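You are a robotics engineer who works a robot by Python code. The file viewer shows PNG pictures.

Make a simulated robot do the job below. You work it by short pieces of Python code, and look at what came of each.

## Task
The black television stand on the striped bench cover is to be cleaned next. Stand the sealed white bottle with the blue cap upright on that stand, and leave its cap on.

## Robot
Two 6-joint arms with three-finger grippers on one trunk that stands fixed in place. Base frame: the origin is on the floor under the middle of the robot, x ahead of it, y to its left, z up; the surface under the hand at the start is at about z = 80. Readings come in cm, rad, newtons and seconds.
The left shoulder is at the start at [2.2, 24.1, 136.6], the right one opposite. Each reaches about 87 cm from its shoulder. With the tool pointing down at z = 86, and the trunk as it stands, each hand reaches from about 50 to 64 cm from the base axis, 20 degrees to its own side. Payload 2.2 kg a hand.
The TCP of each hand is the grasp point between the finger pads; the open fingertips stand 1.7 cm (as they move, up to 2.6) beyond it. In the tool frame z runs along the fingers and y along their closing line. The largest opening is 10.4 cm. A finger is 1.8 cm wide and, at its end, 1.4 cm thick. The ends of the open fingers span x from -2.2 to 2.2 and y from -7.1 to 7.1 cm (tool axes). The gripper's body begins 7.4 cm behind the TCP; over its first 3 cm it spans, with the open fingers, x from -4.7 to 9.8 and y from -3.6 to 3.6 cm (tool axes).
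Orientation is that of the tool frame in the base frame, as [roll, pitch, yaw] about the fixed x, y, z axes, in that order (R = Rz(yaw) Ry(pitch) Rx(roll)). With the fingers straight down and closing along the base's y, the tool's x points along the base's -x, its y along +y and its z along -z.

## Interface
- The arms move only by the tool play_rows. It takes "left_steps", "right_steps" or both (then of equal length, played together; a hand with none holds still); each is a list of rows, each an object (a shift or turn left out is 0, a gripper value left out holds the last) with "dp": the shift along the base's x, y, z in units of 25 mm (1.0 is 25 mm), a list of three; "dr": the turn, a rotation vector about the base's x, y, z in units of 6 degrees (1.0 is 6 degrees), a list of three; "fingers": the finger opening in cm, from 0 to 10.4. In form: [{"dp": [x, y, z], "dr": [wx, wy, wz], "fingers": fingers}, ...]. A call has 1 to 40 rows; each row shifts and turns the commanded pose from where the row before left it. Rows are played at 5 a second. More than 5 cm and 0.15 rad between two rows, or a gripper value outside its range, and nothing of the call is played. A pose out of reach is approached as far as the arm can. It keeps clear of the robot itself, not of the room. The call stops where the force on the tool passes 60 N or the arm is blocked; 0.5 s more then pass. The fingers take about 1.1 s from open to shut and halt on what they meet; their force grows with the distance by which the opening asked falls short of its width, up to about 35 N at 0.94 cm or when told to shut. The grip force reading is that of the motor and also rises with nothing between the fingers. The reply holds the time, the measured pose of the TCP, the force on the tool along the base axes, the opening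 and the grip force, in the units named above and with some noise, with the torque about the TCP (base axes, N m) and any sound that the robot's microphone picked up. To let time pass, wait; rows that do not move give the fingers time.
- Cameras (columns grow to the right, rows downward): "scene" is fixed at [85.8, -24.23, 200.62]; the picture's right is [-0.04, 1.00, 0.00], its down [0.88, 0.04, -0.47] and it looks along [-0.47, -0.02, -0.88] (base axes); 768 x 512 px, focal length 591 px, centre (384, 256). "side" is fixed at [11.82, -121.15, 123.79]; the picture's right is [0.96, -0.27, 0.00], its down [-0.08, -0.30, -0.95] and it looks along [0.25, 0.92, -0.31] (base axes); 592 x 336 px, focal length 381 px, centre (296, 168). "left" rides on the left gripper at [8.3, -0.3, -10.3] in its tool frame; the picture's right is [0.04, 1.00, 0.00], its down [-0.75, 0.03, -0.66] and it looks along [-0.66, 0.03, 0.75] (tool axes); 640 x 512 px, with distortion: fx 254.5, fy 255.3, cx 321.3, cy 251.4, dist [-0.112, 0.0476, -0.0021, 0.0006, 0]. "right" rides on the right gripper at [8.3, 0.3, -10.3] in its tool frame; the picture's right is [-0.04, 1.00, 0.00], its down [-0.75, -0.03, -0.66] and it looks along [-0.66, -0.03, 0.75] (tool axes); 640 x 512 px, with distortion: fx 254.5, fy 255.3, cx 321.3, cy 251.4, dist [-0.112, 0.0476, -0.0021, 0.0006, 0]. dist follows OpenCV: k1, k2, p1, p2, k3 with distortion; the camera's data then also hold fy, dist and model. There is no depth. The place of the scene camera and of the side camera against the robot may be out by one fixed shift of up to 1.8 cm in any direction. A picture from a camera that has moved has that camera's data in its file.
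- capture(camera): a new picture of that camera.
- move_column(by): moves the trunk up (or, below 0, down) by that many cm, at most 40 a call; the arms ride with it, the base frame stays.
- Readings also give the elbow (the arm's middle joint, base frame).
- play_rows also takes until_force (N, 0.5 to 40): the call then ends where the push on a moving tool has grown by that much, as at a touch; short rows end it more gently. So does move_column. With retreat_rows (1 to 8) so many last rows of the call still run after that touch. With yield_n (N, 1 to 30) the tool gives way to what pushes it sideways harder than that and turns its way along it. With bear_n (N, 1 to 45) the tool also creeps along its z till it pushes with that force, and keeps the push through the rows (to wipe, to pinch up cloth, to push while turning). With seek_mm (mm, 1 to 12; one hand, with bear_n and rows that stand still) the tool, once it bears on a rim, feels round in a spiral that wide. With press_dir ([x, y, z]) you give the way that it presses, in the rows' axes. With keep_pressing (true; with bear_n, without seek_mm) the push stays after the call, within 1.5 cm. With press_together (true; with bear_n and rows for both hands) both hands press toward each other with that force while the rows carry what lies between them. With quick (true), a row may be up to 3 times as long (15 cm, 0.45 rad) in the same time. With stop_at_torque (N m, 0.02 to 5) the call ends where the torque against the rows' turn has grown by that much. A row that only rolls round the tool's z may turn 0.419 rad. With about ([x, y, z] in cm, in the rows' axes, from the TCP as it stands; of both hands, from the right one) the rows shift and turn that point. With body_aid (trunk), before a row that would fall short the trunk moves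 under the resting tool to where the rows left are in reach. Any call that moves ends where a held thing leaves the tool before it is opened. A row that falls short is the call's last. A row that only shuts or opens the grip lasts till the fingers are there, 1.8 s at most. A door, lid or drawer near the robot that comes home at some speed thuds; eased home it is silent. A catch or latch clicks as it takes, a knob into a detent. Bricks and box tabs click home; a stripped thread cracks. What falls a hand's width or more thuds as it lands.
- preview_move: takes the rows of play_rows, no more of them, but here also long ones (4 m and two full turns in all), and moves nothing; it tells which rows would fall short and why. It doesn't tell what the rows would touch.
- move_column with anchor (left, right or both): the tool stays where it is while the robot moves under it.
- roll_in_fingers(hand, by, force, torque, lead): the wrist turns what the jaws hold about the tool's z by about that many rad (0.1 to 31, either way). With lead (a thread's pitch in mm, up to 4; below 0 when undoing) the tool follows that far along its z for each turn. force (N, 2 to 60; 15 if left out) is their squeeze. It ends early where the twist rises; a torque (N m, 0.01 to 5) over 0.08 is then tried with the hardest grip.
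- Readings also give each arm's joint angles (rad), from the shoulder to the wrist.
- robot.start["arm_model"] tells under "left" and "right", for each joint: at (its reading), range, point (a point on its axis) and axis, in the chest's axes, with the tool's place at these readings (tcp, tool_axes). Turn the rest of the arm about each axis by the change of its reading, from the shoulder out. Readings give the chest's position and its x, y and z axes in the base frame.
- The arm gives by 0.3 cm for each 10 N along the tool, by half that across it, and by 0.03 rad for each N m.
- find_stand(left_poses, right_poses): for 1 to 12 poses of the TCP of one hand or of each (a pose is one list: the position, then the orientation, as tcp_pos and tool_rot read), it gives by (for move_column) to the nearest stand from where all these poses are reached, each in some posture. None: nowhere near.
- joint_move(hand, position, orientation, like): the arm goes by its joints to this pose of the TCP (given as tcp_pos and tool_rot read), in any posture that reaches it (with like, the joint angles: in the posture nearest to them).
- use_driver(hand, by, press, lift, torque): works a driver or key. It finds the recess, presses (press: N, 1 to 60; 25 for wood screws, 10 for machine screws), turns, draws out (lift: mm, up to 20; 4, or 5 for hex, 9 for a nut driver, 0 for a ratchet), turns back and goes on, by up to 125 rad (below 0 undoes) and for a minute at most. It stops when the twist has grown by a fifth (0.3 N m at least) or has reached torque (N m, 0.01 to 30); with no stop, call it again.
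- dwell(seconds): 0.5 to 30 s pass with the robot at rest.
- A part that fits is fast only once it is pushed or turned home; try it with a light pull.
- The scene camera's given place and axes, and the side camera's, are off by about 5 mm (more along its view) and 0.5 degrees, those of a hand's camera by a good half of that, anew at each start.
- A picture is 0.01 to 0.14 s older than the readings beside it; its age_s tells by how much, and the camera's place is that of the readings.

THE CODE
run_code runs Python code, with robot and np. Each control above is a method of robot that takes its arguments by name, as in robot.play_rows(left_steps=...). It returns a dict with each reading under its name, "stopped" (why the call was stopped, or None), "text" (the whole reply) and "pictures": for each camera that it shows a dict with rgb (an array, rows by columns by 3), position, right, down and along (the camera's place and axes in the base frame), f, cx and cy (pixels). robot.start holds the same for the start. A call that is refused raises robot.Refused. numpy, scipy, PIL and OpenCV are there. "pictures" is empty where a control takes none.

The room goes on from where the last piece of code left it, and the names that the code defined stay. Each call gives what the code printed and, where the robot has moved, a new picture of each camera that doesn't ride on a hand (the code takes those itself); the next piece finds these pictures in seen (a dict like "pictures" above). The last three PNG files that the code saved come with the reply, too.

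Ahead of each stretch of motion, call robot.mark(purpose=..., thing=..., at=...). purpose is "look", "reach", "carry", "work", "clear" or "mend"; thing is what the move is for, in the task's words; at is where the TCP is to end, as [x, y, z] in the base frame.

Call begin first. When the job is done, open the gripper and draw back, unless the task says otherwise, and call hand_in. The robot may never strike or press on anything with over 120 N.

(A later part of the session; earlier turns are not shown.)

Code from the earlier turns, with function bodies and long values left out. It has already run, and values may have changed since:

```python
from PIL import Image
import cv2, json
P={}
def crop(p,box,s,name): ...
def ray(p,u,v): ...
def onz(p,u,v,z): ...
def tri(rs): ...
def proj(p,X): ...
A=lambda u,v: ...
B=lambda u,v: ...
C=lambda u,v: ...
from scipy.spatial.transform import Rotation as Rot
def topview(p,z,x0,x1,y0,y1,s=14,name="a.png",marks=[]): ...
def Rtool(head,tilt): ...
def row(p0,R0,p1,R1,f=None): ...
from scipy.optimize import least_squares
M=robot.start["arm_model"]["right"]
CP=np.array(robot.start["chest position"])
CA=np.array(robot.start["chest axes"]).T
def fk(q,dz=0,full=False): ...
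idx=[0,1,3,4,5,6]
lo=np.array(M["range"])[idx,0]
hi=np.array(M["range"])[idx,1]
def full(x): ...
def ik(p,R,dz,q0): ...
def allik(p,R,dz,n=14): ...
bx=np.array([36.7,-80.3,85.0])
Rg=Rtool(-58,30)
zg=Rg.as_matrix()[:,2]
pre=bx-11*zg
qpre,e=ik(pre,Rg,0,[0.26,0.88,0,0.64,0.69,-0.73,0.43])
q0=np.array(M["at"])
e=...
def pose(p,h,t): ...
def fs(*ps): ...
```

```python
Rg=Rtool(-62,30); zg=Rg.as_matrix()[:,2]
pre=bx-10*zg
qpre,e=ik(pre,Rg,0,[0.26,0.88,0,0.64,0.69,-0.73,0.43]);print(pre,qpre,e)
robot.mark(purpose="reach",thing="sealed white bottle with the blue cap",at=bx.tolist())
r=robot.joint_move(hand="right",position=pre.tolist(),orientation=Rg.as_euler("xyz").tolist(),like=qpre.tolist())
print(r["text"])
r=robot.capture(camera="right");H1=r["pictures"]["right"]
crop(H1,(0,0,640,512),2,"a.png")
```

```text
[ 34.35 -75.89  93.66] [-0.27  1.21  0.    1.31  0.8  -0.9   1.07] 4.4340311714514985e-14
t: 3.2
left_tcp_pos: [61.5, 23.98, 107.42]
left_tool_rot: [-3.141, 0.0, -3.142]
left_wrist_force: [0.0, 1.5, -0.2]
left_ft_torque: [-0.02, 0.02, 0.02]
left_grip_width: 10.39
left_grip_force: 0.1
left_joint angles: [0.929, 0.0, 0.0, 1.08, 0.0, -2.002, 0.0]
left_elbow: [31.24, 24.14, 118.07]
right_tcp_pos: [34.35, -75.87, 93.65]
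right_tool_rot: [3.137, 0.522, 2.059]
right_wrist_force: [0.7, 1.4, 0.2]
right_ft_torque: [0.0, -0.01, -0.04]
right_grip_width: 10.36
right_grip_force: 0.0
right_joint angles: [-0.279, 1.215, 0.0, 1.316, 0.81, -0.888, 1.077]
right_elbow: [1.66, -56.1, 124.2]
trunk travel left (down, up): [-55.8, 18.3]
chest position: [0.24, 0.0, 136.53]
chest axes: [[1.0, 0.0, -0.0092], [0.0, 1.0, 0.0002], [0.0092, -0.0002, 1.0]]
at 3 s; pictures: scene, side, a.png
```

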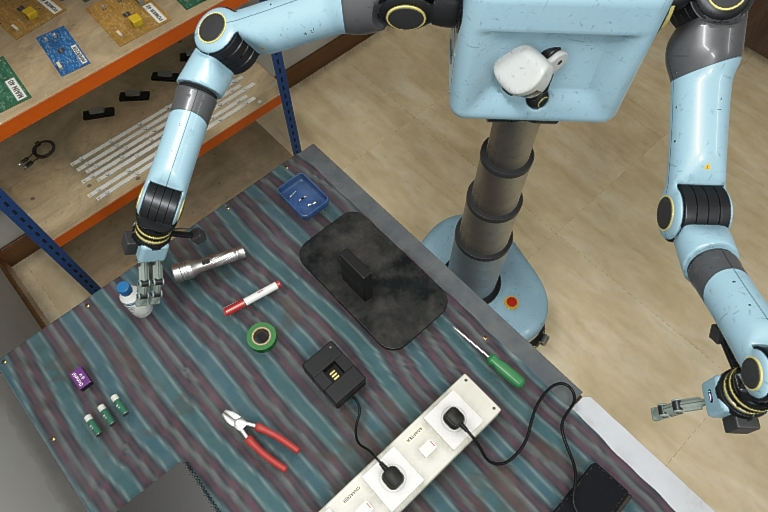

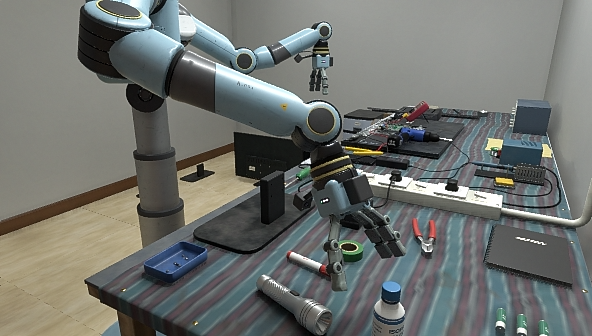

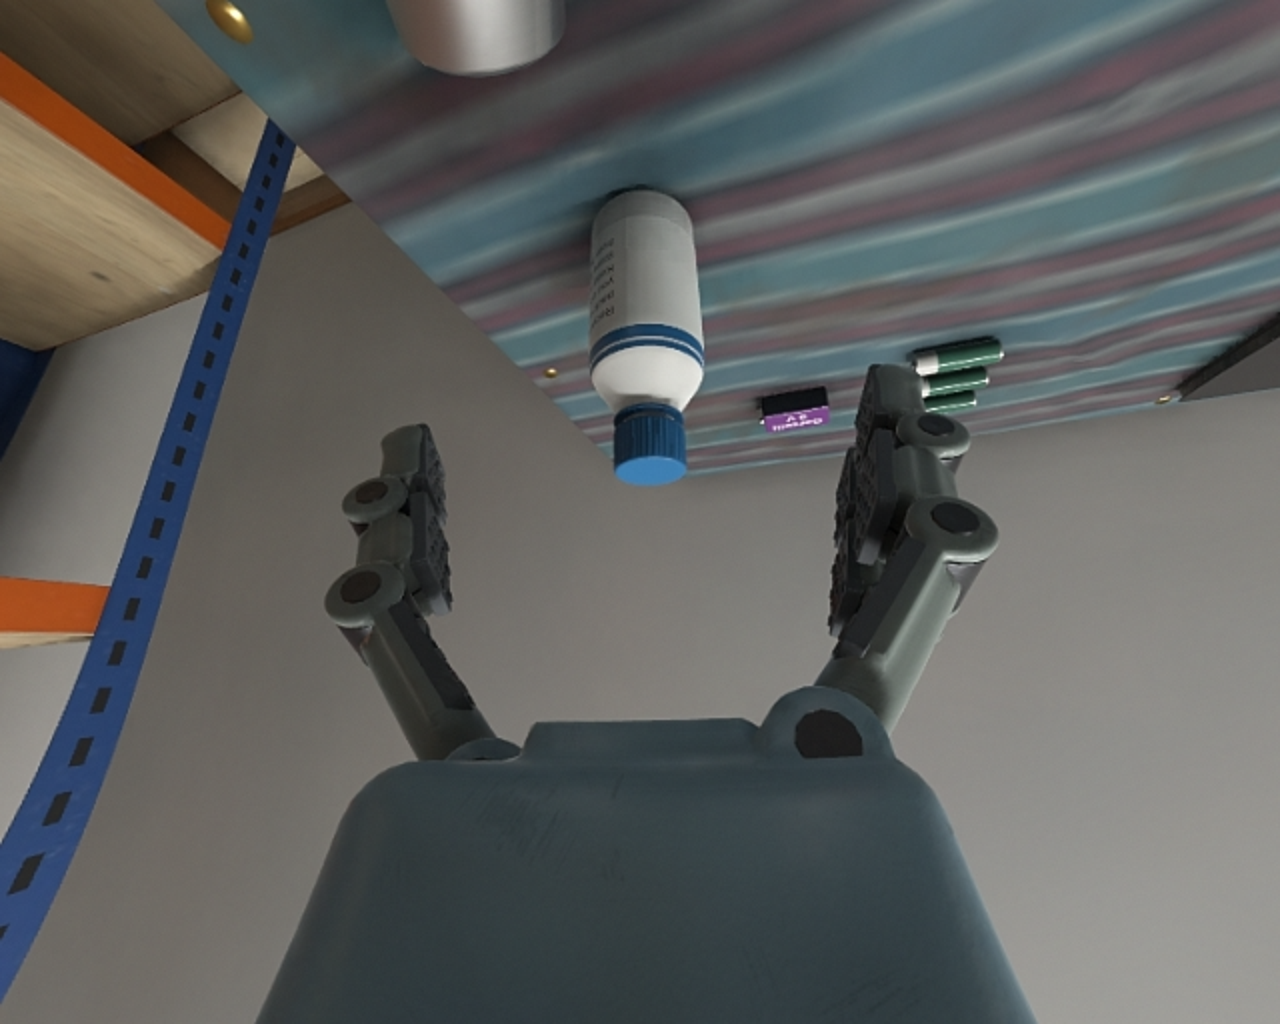

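```python
D=lambda u,v:ray(H1,u/2,v/2)
print(H1["position"])
print("cap CD",tri([C(140,125),D(650,470)]),"all",tri([A(132,467),B(1045,585),C(140,125),D(650,470)]))
print("tack CD",tri([C(91,114),D(550,373)]),tri([ray(P["scene"],88,305.5),C(91,114),D(550,373)]))
print("tack2",tri([A(298,328),D(229,20)]))
cap=tri([C(140,125),D(650,470)])[0]
S=6;box=(270,80,380,255)
im=np.array(Image.fromarray(H1["rgb"]).crop(box).resize((110*S,175*S),Image.BICUBIC))
th=np.linspace(0,2*np.pi,60)
for z,rad in [(cap[2],1.4),(87,2.35),(85,2.35),(80,2.35)]:
    uv=proj(H1,np.c_[cap[0]+rad*np.cos(th),cap[1]+rad*np.sin(th),np.full(60,z)])
    cv2.polylines(im,[((uv-box[:2])*S).astype(np.int32)],True,(255,0,0),1)
Image.fromarray(im).save("a.png")
crop(seen["side"],(240,130,440,336),5,"b.png")
crop(seen["scene"],(100,200,260,330),7,"c.png")
```

```text
[ 28.75 -64.95  98.46]
cap CD (array([ 36.46, -79.91,  91.45]), [0.11, 0.11]) all (array([ 36.94, -80.13,  91.04]), [0.68, 0.31, 0.57, 0.27])
tack CD (array([ 36.18, -93.01,  79.49]), [0.06, 0.06]) (array([ 36.46, -92.98,  79.07]), [0.82, 0.46, 0.37])
tack2 (array([ 21.95, -78.96,  78.22]), [0.63, 0.63])
at 3 s; pictures: a.png, b.png, c.png
```

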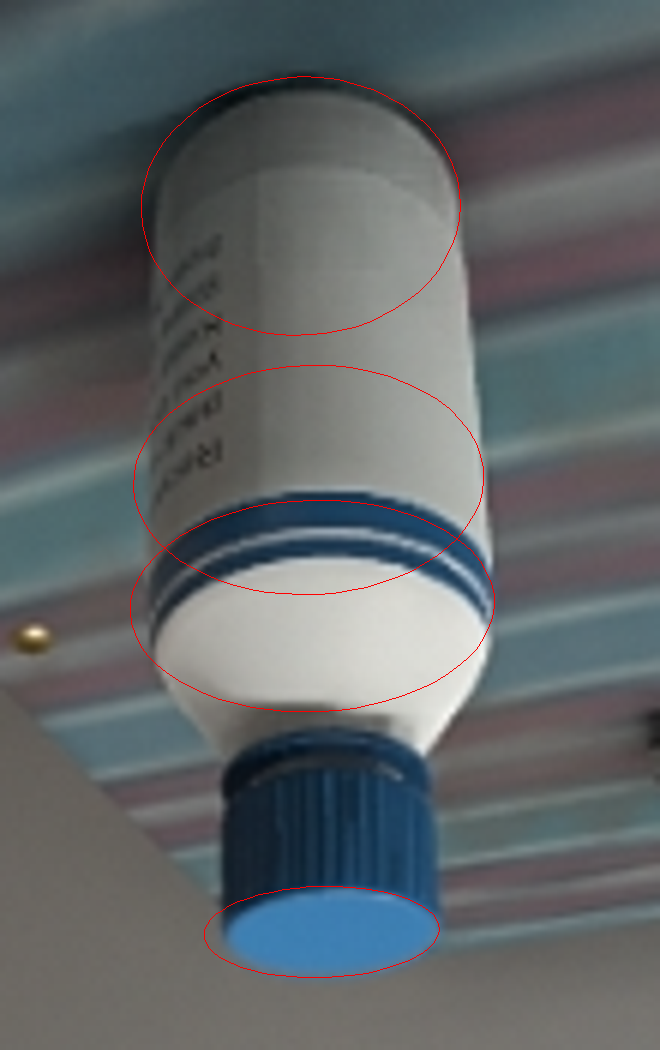

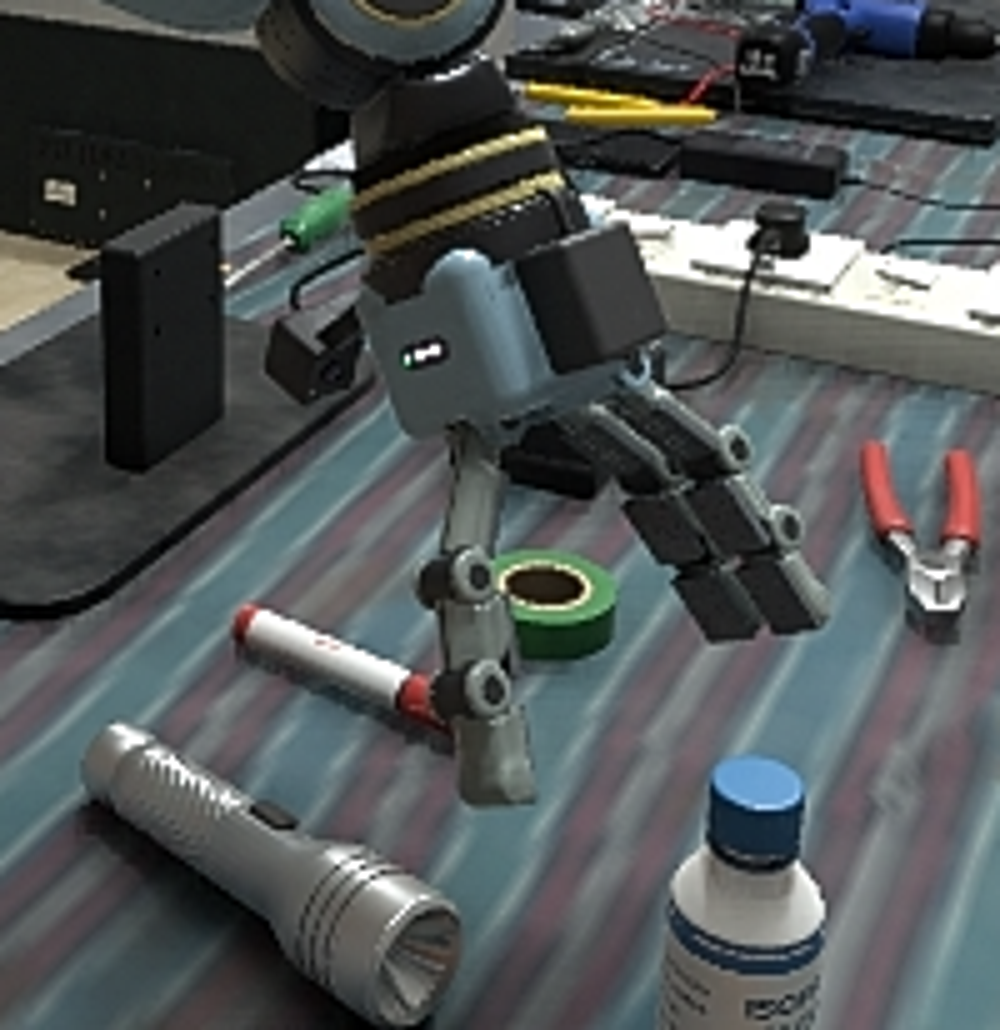

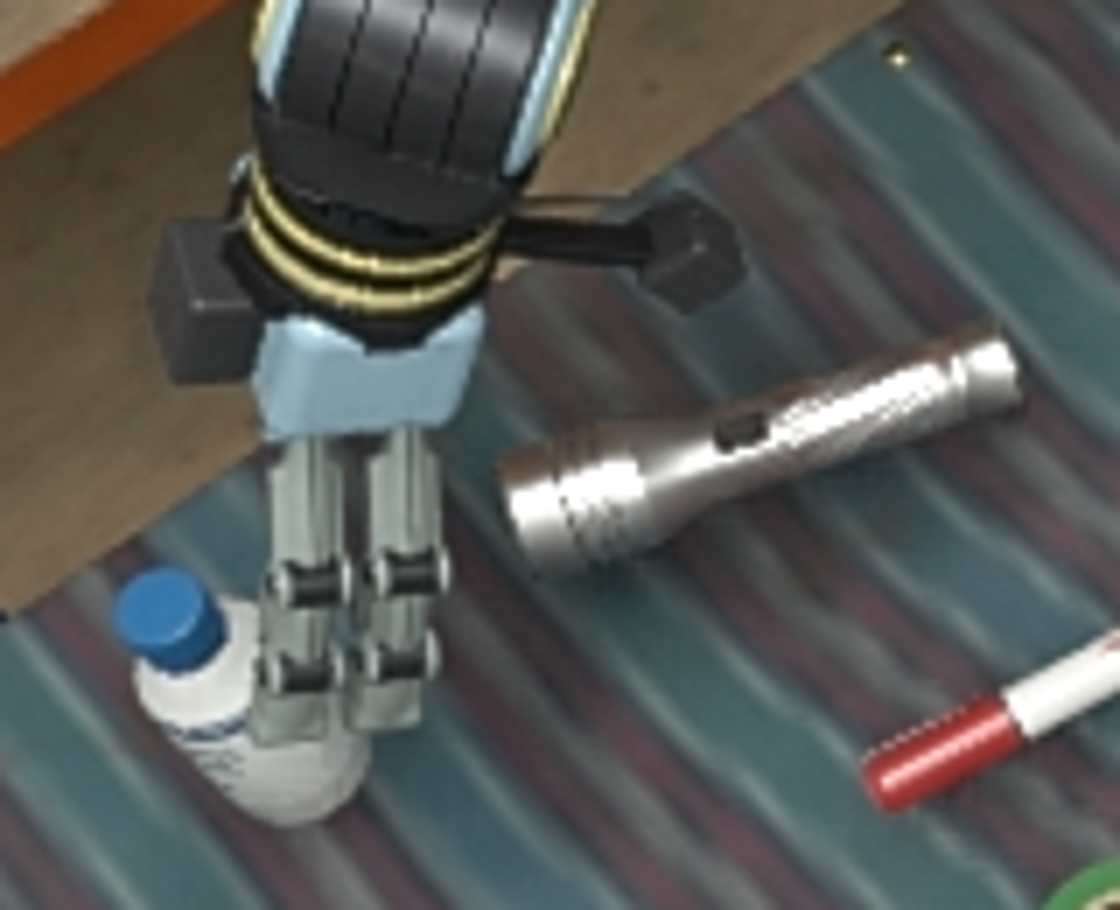

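```python
g=np.array([36.65,-80.05,85.4])
fr=[0,0.15,0.38,0.62,0.82,0.95,1.0]; op=[9.8,9.2,8.6,8.0,7.5,7.0]
rows=[row(pre+(g-pre)*a,Rg,pre+(g-pre)*b,Rg,f) for a,b,f in zip(fr[:-1],fr[1:],op)]
pv=robot.preview_move(right_steps=rows);print(pv["text"])
if "fall short" not in pv["text"] or "no row" in pv["text"].lower():
    robot.mark(purpose="reach",thing="sealed white bottle with the blue cap",at=g.tolist())
    r=robot.play_rows(right_steps=rows);print(r["stopped"],r["right_tcp_pos"],r["right_tool_rot"],r["right_wrist_force"],r["right_joint angles"])
    if r["stopped"] is None and np.linalg.norm(np.array(r["right_tcp_pos"])-g)<0.4:
        r=robot.play_rows(right_steps=[{"fingers":3.6},{},{}]);print(r["text"])
    H2=robot.capture(camera="right")["pictures"]["right"];crop(H2,(0,0,640,512),2,"a.png")
    crop(robot.capture(camera="side")["pictures"]["side"],(280,180,460,336),5,"b.png")
```

```text
every row is in reach
None [36.63, -79.9, 85.49] [-3.138, 0.525, 2.064] [0.4, 0.7, 0.7] [0.234, 0.88, 0.0, 0.71, 0.625, -0.775, 0.574]
t: 6.0
left_tcp_pos: [61.51, 23.98, 107.41]
left_tool_rot: [-3.141, 0.0, -3.142]
left_wrist_force: [-0.3, -0.7, 0.5]
left_mean force: [-0.24, 0.09, 0.13]
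left_ft_torque: [0.0, -0.02, 0.0]
left_grip_width: 10.39
left_grip_force: 0.1
left_joint angles: [0.929, 0.0, 0.0, 1.08, 0.0, -2.002, 0.0]
left_elbow: [31.24, 24.14, 118.07]
right_tcp_pos: [36.57, -79.93, 85.45]
right_tool_rot: [-3.136, 0.525, 2.064]
right_wrist_force: [0.3, 0.2, -1.2]
right_mean force: [0.29, -0.14, 0.03]
right_ft_torque: [-0.03, 0.02, 0.0]
right_grip_width: 4.26
right_grip_force: 22.1
right_joint angles: [0.232, 0.88, 0.0, 0.709, 0.623, -0.773, 0.574]
right_elbow: [10.15, -50.47, 116.03]
right joints allow a turn about the tool's z of: [2.443, -3.491]
trunk travel left (down, up): [-55.8, 18.3]
chest position: [0.25, 0.0, 136.54]
chest axes: [[1.0, 0.0, -0.0093], [0.0, 1.0, 0.0002], [0.0093, -0.0002, 1.0]]
at 6 s; pictures: scene, side, a.png, b.png
```

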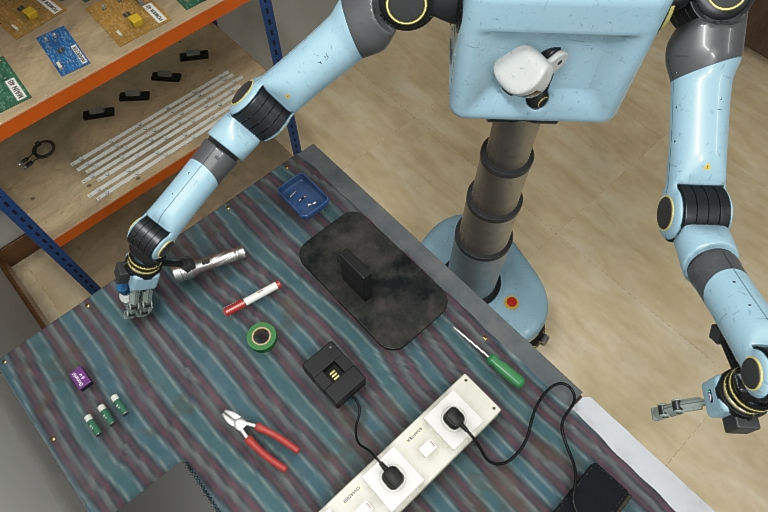

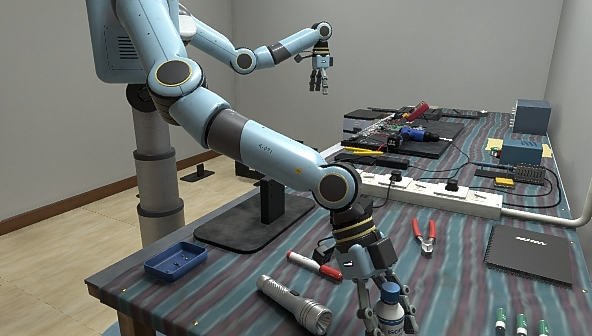

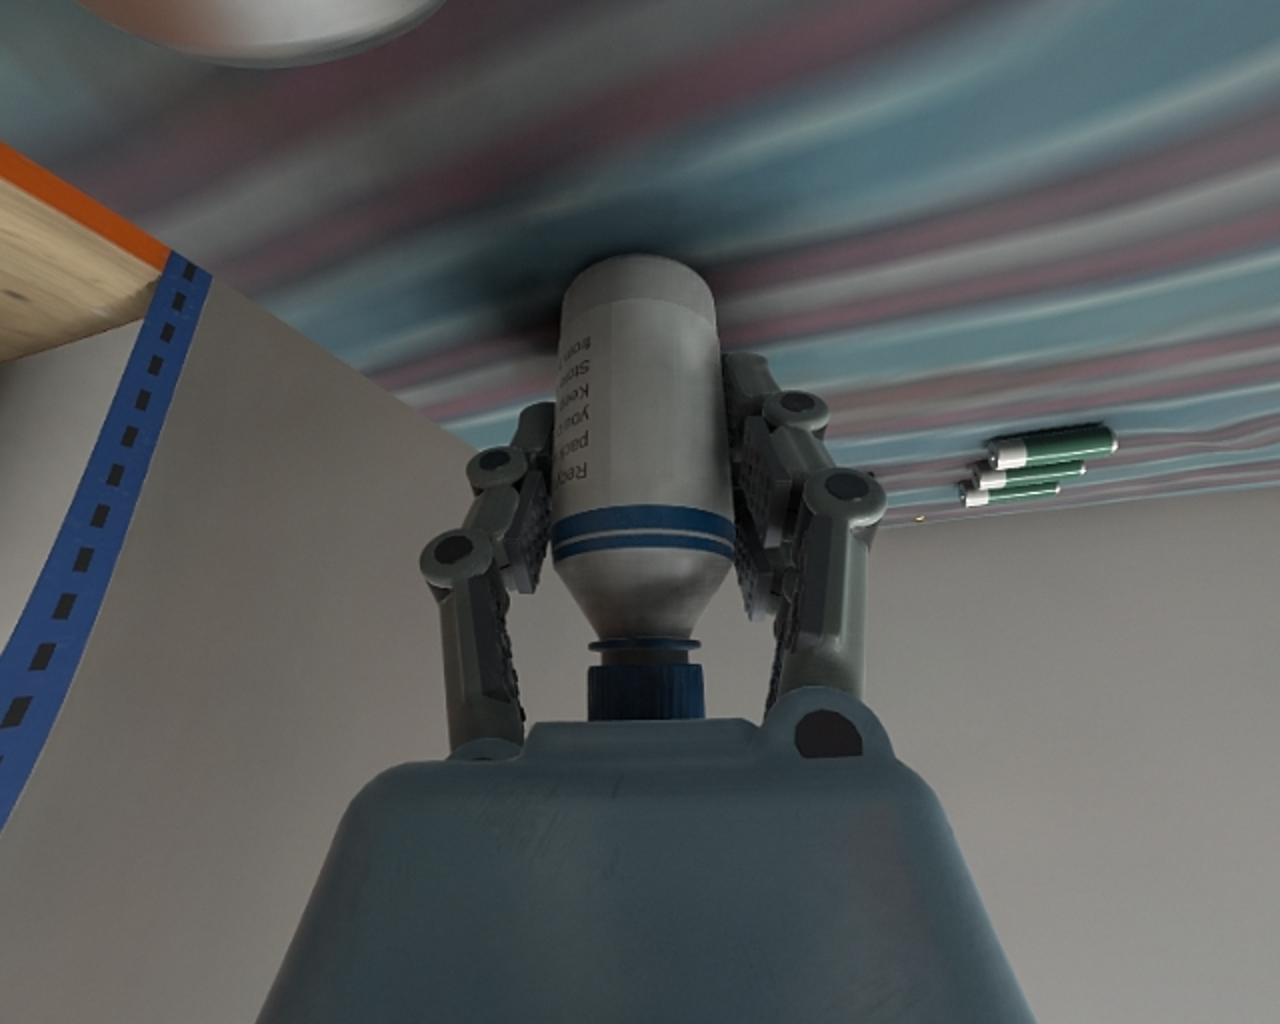

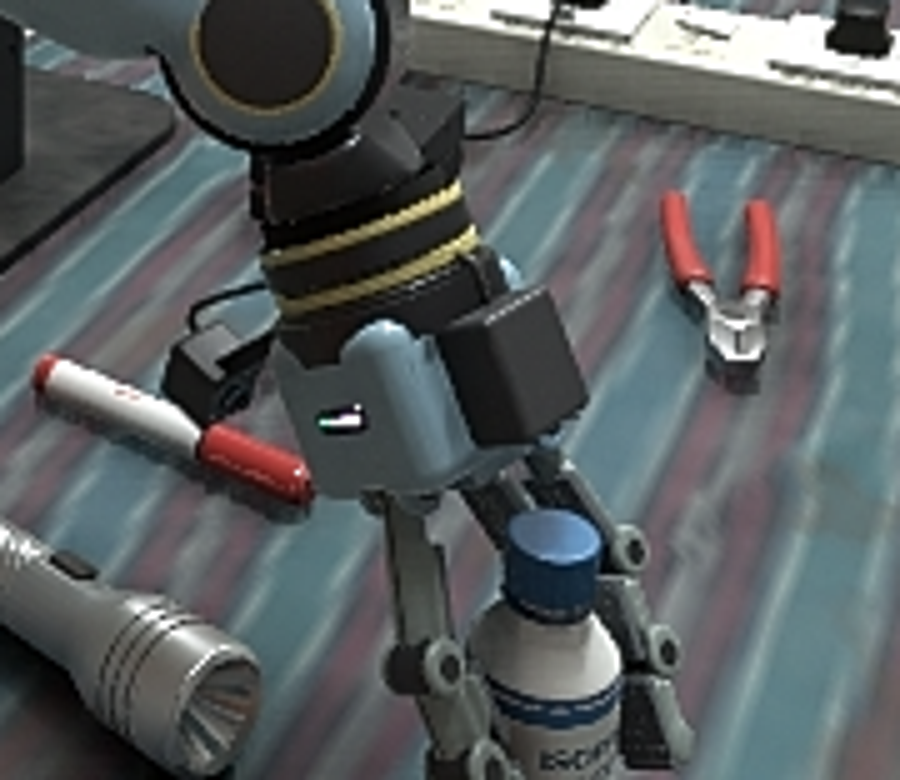

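```python
from scipy.interpolate import BSpline
def spline_path(ctrl,n,ramp=0.25):
    ctrl=np.array(ctrl,float);k=min(3,len(ctrl)-1)
    t=np.r_[[0]*k,np.linspace(0,1,len(ctrl)-k+1),[1]*k]
    c=BSpline(t,ctrl,k)(np.linspace(0,1,600))
    L=np.r_[0,np.cumsum(np.linalg.norm(np.diff(c,axis=0),axis=1))]
    u=(np.arange(n)+.5)/n;v=np.minimum(1,np.minimum(u,1-u)/ramp+0.08);s=np.r_[0,np.cumsum(v)]/v.sum()
    return np.stack([np.interp(s*L[-1],L,c[:,i]) for i in range(3)],1),s
above=np.array([18.8,-37.3,88.0])
pts_,s=spline_path([g,g+[0,0,4],[36.2,-79,94],[28,-59.5,94],[19.3,-38.5,92],above+[0,0,2],above],20,0.33)
Rs=[Rtool(-62+12*a,30) for a in s]
q=np.array(r["right_joint angles"])
for p,R in zip(pts_,Rs):
    q,e=ik(p,R,0,q);print(p,q,round(e,2),fk(q,0,True)[2][3])
rows=[row(pts_[i],Rs[i],pts_[i+1],Rs[i+1]) for i in range(len(s)-1)]
pv=robot.preview_move(right_steps=rows+[{"dp":[0,0,-1]}]);print(pv["text"])
if pv["text"].startswith("every row"):
    robot.mark(purpose="carry",thing="sealed white bottle with the blue cap",at=[18.8,-37.3,86.3])
    r=robot.play_rows(right_steps=rows);print(r["text"])
    H3=robot.capture(camera="right")["pictures"]["right"];crop(H3,(0,0,640,512),2,"a.png")
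    crop(robot.capture(camera="side")["pictures"]["side"],(150,120,330,280),6,"b.png")
```

```text
[ 36.65 -80.05  85.4 ] [ 0.25  0.88  0.    0.69  0.62 -0.77  0.56] 0.0 [ 10.34 -50.46 115.95]
[ 36.65 -80.05  85.98] [ 0.23  0.89  0.    0.73  0.63 -0.79  0.58] 0.0 [  9.84 -50.74 116.13]
[ 36.63 -80.    87.12] [ 0.19  0.92  0.    0.79  0.65 -0.82  0.61] 0.0 [  8.89 -51.31 116.55]
[ 36.54 -79.79  88.82] [ 0.12  0.96  0.    0.89  0.68 -0.85  0.66] 0.0 [  7.48 -52.19 117.36]
[ 36.19 -78.95  90.88] [ 0.02  1.03  0.    1.03  0.73 -0.89  0.75] 0.0 [  5.37 -53.47 118.87]
[ 35.3  -76.86  92.53] [-0.16  1.13  0.    1.21  0.78 -0.9   0.92] 0.0 [  2.79 -55.07 121.52]
[ 34.03 -73.83  93.37] [-0.37  1.25  0.    1.4   0.8  -0.85  1.15] 0.0 [  1.08 -56.71 125.54]
[ 32.59 -70.41  93.74] [-0.68  1.48  0.    1.57  0.79 -0.72  1.52] 0.0 [  2.68 -58.28 132.34]
[ 31.15 -66.98  93.86] [-0.79  1.57  0.    1.69  0.68 -0.75  1.75] 0.99 [  4.34 -58.41 134.4 ]
[ 29.71 -63.54  93.83] [-0.82  1.57  0.    1.81  0.57 -0.84  1.88] 1.63 [  4.27 -58.41 134.34]
[ 28.27 -60.1   93.71] [-0.86  1.57  0.    1.93  0.47 -0.93  2.  ] 1.82 [  4.18 -58.41 134.26]
[ 26.84 -56.67  93.52] [-0.91  1.57  0.    2.05  0.38 -1.01  2.1 ] 1.61 [  4.07 -58.41 134.17]
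[ 25.41 -53.24  93.28] [-0.96  1.57  0.    2.15  0.3  -1.07  2.18] 1.05 [  3.94 -58.41 134.08]
[ 23.99 -49.81  92.98] [-1.01  1.57  0.    2.24  0.23 -1.11  2.24] 0.18 [  3.81 -58.41 133.99]
[ 22.57 -46.38  92.6 ] [-0.85  1.15  0.    2.31  0.15 -1.27  1.84] 0.0 [ -6.4  -55.42 125.11]
[ 21.28 -43.27  92.14] [-0.8   0.89  0.    2.36  0.04 -1.36  1.62] 0.0 [-11.44 -50.69 119.43]
[ 20.21 -40.7   91.59] [-0.79  0.67  0.    2.39 -0.07 -1.39  1.44] 0.0 [-14.86 -45.53 115.68]
[ 19.39 -38.72  90.83] [-0.79  0.51  0.    2.39 -0.16 -1.37  1.31] 0.0 [-17.16 -40.72 113.43]
[ 18.92 -37.59  89.68] [-0.79  0.4   0.    2.37 -0.22 -1.33  1.23] 0.0 [-18.37 -37.35 112.32]
[ 18.81 -37.32  88.58] [-0.79  0.36  0.    2.33 -0.24 -1.3   1.2 ] 0.0 [-18.66 -36.07 111.91]
[ 18.8 -37.3  88. ] [-0.79  0.34  0.    2.32 -0.25 -1.28  1.2 ] 0.0 [-18.7  -35.69 111.76]
right hand would fall short: row 8, 9, 10, 11, 12, 13, 14, 15, 16 (row 8: the arm can't take that pose from this posture; short by 3.2 cm and 0.017 rad; another posture of the arm reaches the last pose; with body_aid the robot looks for a place from which the rows are in reach)
at 6 s; pictures: scene, side
```

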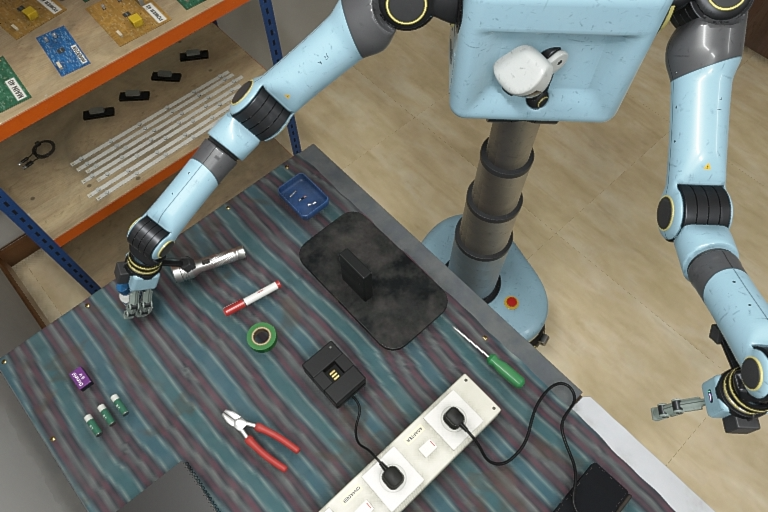

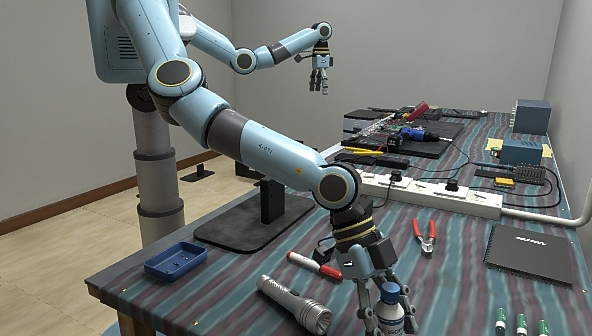

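```python
pts_,s=spline_path([g,g+[0,0,3],[36.7,-79,90.5],[36,-66,90.5],[29,-52,90.3],[19.6,-39,90.3],above+[0,0,1.3],above],20,0.33)
Rs=[Rtool(-62+12*a**2,30) for a in s]
q=np.array(r["right_joint angles"]);ok=True
for p,R in zip(pts_,Rs):
    q,e=ik(p,R,0,q);print(p,q,round(e,2),fk(q,0,True)[2][3],"post",round(np.hypot(p[0]-27.3,p[1]+35.7),1));ok&=(e<0.01 and q[1]<1.3)
rows=[row(pts_[i],Rs[i],pts_[i+1],Rs[i+1]) for i in range(len(s)-1)]
pv=robot.preview_move(right_steps=rows+[{"dp":[0,0,-1]}]);print(pv["text"],ok)
if ok and pv["text"].startswith("every row"):
    robot.mark(purpose="carry",thing="sealed white bottle with the blue cap",at=[18.8,-37.3,86.3])
    r=robot.play_rows(right_steps=rows);print(r["text"])
    H3=robot.capture(camera="right")["pictures"]["right"];crop(H3,(0,0,640,512),2,"a.png")
    crop(robot.capture(camera="side")["pictures"]["side"],(150,120,330,280),6,"b.png")
```

```text
[ 36.65 -80.05  85.4 ] [ 0.25  0.88  0.    0.69  0.62 -0.77  0.56] 0.0 [ 10.34 -50.46 115.95] post 45.3
[ 36.65 -80.04  85.96] [ 0.23  0.89  0.    0.73  0.63 -0.79  0.58] 0.0 [  9.87 -50.72 116.11] post 45.3
[ 36.65 -79.97  87.05] [ 0.19  0.91  0.    0.79  0.64 -0.82  0.62] 0.0 [  8.97 -51.25 116.49] post 45.2
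[ 36.65 -79.49  88.61] [ 0.13  0.95  0.    0.89  0.66 -0.86  0.69] 0.0 [  7.55 -52.04 117.15] post 44.8
[ 36.6  -77.74  89.81] [ 0.03  0.99  0.    1.04  0.67 -0.91  0.8 ] 0.0 [  5.59 -52.83 117.88] post 43.1
[ 36.46 -75.06  90.27] [-0.07  1.02  0.    1.19  0.65 -0.95  0.94] 0.0 [  3.81 -53.35 118.47] post 40.4
[ 36.15 -71.82  90.44] [-0.16  1.04  0.    1.34  0.62 -0.98  1.07] 0.0 [  2.24 -53.74 119.03] post 37.2
[ 35.56 -68.3   90.48] [-0.25  1.06  0.    1.48  0.57 -1.03  1.2 ] 0.0 [  0.87 -54.02 119.56] post 33.6
[ 34.65 -64.85  90.46] [-0.33  1.07  0.    1.62  0.52 -1.07  1.31] 0.0 [ -0.33 -54.2  120.03] post 30.1
[ 33.43 -61.49  90.43] [-0.4   1.08  0.    1.74  0.47 -1.1   1.41] 0.0 [ -1.46 -54.31 120.45] post 26.5
[ 31.95 -58.24  90.39] [-0.47  1.07  0.    1.85  0.42 -1.15  1.5 ] 0.0 [ -2.58 -54.27 120.66] post 23.0
[ 30.29 -55.08  90.36] [-0.53  1.06  0.    1.95  0.35 -1.19  1.56] 0.0 [ -3.81 -53.96 120.49] post 19.6
[ 28.49 -51.99  90.33] [-0.58  1.02  0.    2.05  0.28 -1.24  1.59] 0.0 [ -5.3  -53.25 119.83] post 16.3
[ 26.59 -48.98  90.31] [-0.62  0.95  0.    2.14  0.2  -1.29  1.59] 0.0 [ -7.18 -51.97 118.64] post 13.3
[ 24.6  -46.01  90.28] [-0.67  0.85  0.    2.22  0.11 -1.34  1.55] 0.0 [ -9.55 -49.89 117.  ] post 10.7
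[ 22.75 -43.32  90.21] [-0.7   0.73  0.    2.28  0.01 -1.37  1.48] 0.0 [-12.14 -47.07 115.28] post 8.9
[ 21.2  -41.09  90.08] [-0.74  0.61  0.    2.32 -0.08 -1.37  1.4 ] 0.0 [-14.55 -43.89 113.89] post 8.1
[ 20.   -39.29  89.85] [-0.76  0.5   0.    2.35 -0.15 -1.36  1.31] 0.0 [-16.56 -40.67 112.9 ] post 8.1
[ 19.17 -37.97  89.37] [-0.78  0.41  0.    2.35 -0.21 -1.33  1.24] 0.0 [-17.99 -37.81 112.26] post 8.4
[ 18.83 -37.36  88.55] [-0.79  0.36  0.    2.33 -0.24 -1.3   1.21] 0.0 [-18.62 -36.11 111.89] post 8.6
[ 18.8 -37.3  88. ] [-0.79  0.34  0.    2.32 -0.25 -1.28  1.2 ] 0.0 [-18.7  -35.69 111.76] post 8.6
every row is in reach True
t: 10.5
left_tcp_pos: [61.51, 23.99, 107.42]
left_tool_rot: [-3.141, 0.0, -3.142]
left_wrist_force: [-0.2, -0.3, 0.6]
left_ft_torque: [0.01, 0.01, -0.01]
left_grip_width: 10.39
left_grip_force: 0.2
left_joint angles: [0.929, 0.0, 0.0, 1.08, 0.0, -2.002, 0.0]
left_elbow: [31.24, 24.14, 118.07]
right_tcp_pos: [18.78, -37.37, 87.97]
right_tool_rot: [3.138, 0.52, 2.265]
right_wrist_force: [-0.5, -0.4, -1.1]
right_ft_torque: [-0.01, 0.01, -0.06]
right_grip_width: 4.26
right_grip_force: 22.0
right_joint angles: [-0.787, 0.347, 0.0, 2.318, -0.243, -1.279, 1.201]
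right_elbow: [-18.67, -35.89, 111.67]
right joints allow a turn about the tool's z of: [1.745, -4.189]
trunk travel left (down, up): [-55.8, 18.3]
chest position: [0.24, 0.01, 136.53]
chest axes: [[1.0, 0.0, -0.0092], [0.0, 1.0, 0.0001], [0.0092, -0.0001, 1.0]]
at 10 s; pictures: scene, side, a.png, b.png
```

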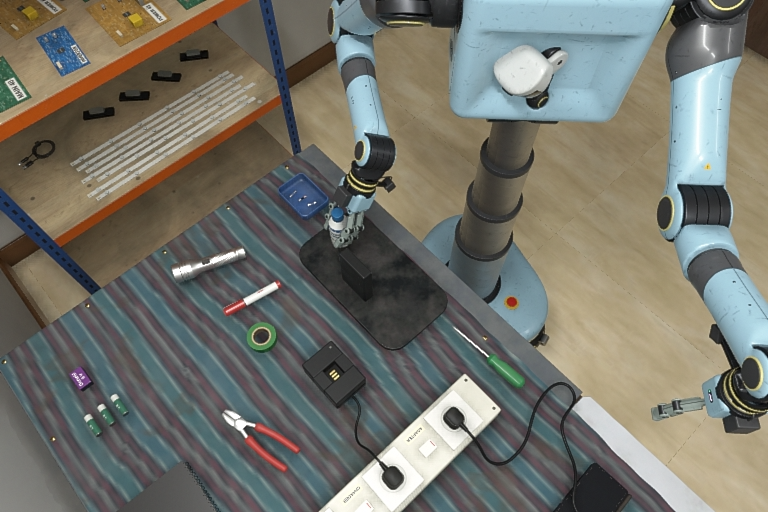

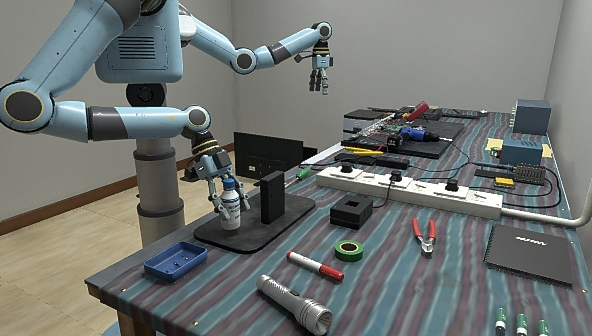

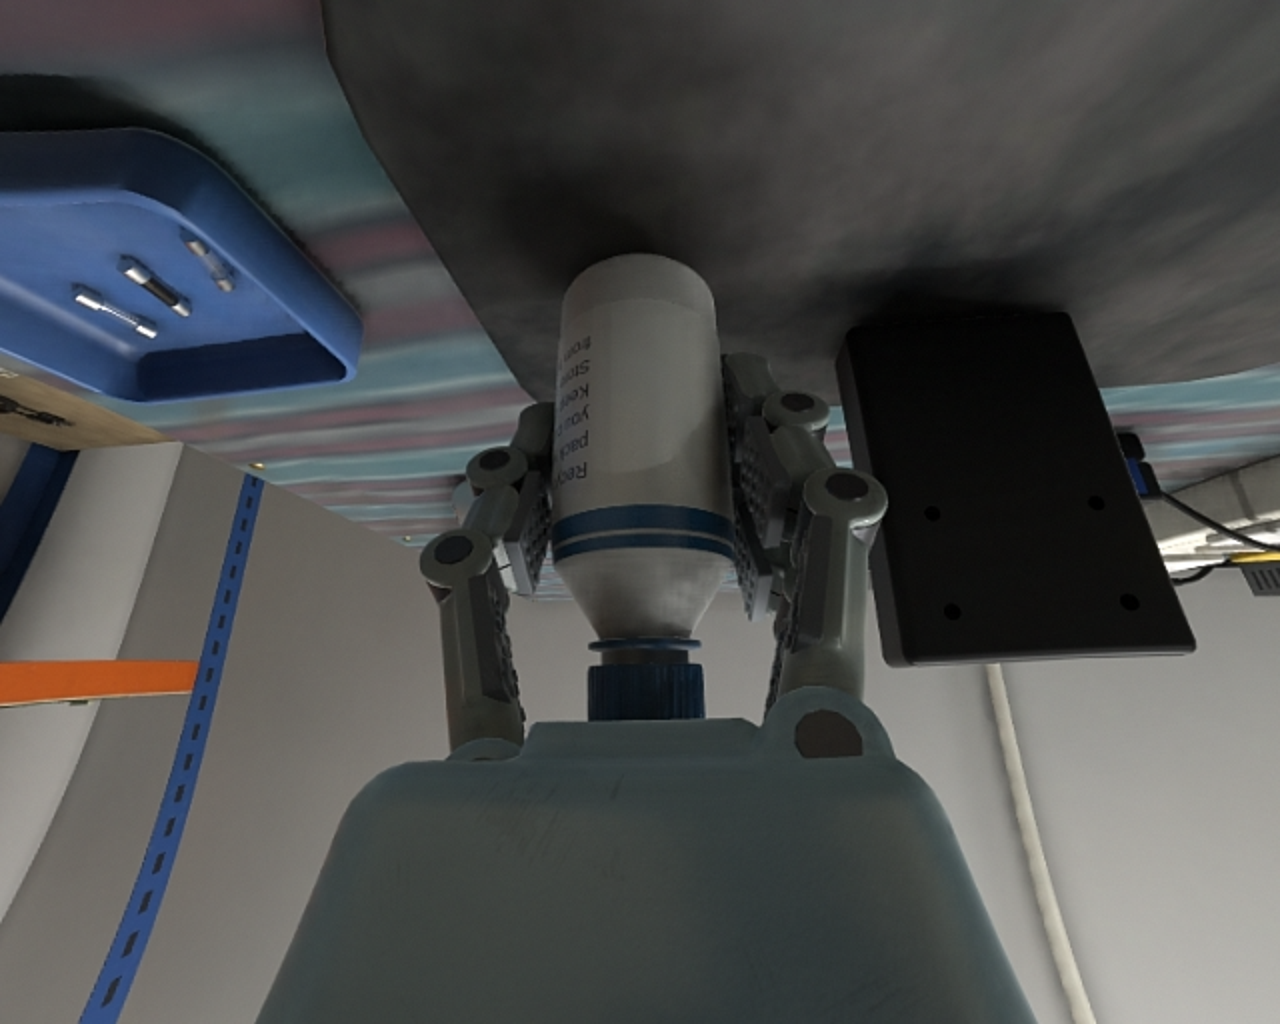

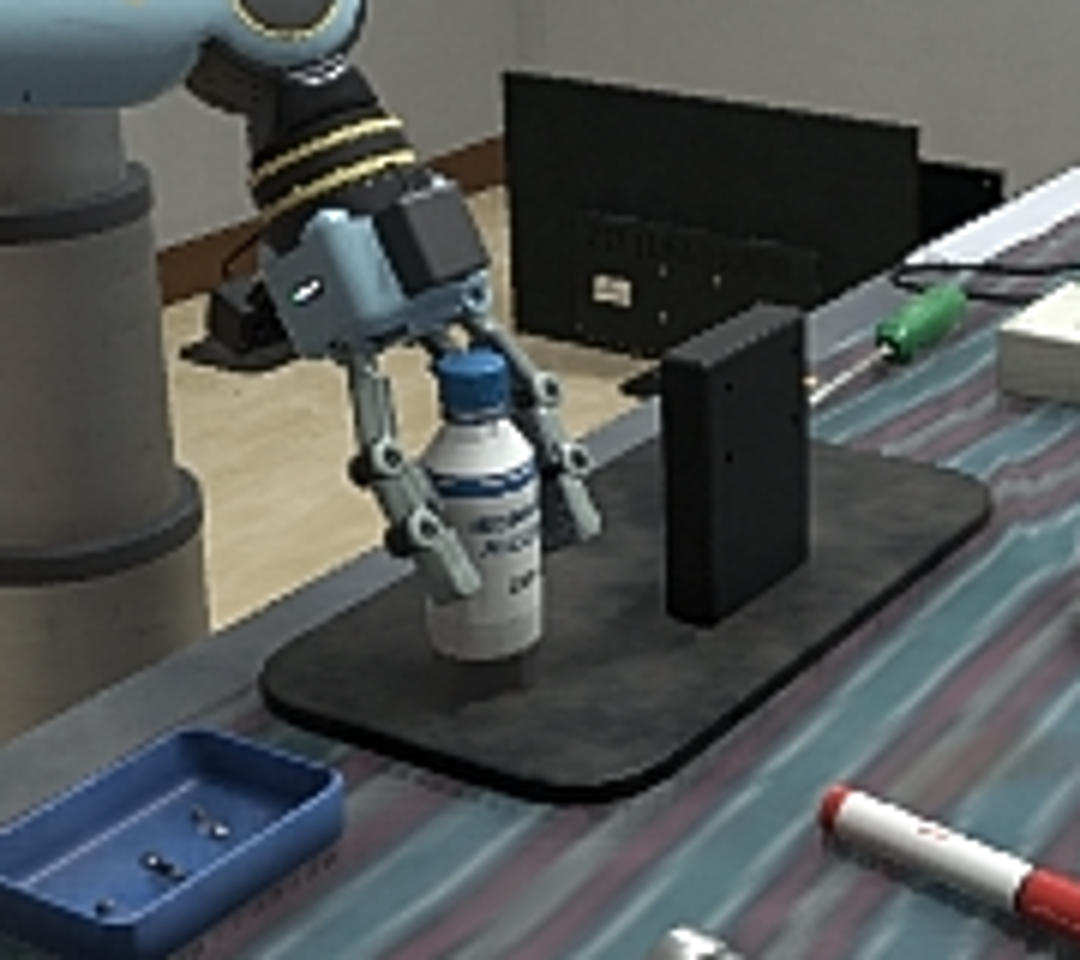

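```python
robot.mark(purpose="carry",thing="sealed white bottle with the blue cap",at=[18.8,-37.3,86.3])
rows=[{"dp":[0,0,-d/2.5]} for d in [0.4,0.4,0.3,0.2]+[0.13]*10]
r=robot.play_rows(right_steps=rows,until_force=3);print(r["text"])
H4=robot.capture(camera="right")["pictures"]["right"];crop(H4,(0,0,640,512),2,"a.png")
crop(robot.capture(camera="side")["pictures"]["side"],(150,120,330,280),6,"b.png")
```

```text
t: 12.4
left_tcp_pos: [61.49, 24.0, 107.42]
left_tool_rot: [-3.141, 0.0, -3.142]
left_wrist_force: [-0.3, 0.3, -1.3]
left_ft_torque: [-0.01, 0.0, 0.0]
left_grip_width: 10.39
left_grip_force: 0.0
left_joint angles: [0.929, 0.0, 0.0, 1.08, 0.0, -2.002, 0.0]
left_elbow: [31.24, 24.14, 118.07]
right_tcp_pos: [18.73, -37.33, 86.7]
right_tool_rot: [3.14, 0.52, 2.265]
right_wrist_force: [0.1, 0.5, -1.5]
right_ft_torque: [0.01, -0.02, -0.02]
right_grip_width: 4.26
right_grip_force: 22.0
right_joint angles: [-0.777, 0.321, 0.0, 2.272, -0.257, -1.239, 1.19]
right_elbow: [-18.46, -35.15, 111.6]
right joints allow a turn about the tool's z of: [1.745, -4.189]
trunk travel left (down, up): [-55.8, 18.4]
chest position: [0.22, 0.03, 136.53]
chest axes: [[1.0, 0.0, -0.0091], [0.0, 1.0, 0.0], [0.0091, 0.0, 1.0]]
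stopped in row 7 (right hand): the force on the tool changed by as much as was asked; the commanded pose now lies on the row's line, as far along as the tool got
at 12 s; pictures: scene, side, a.png, b.png
```

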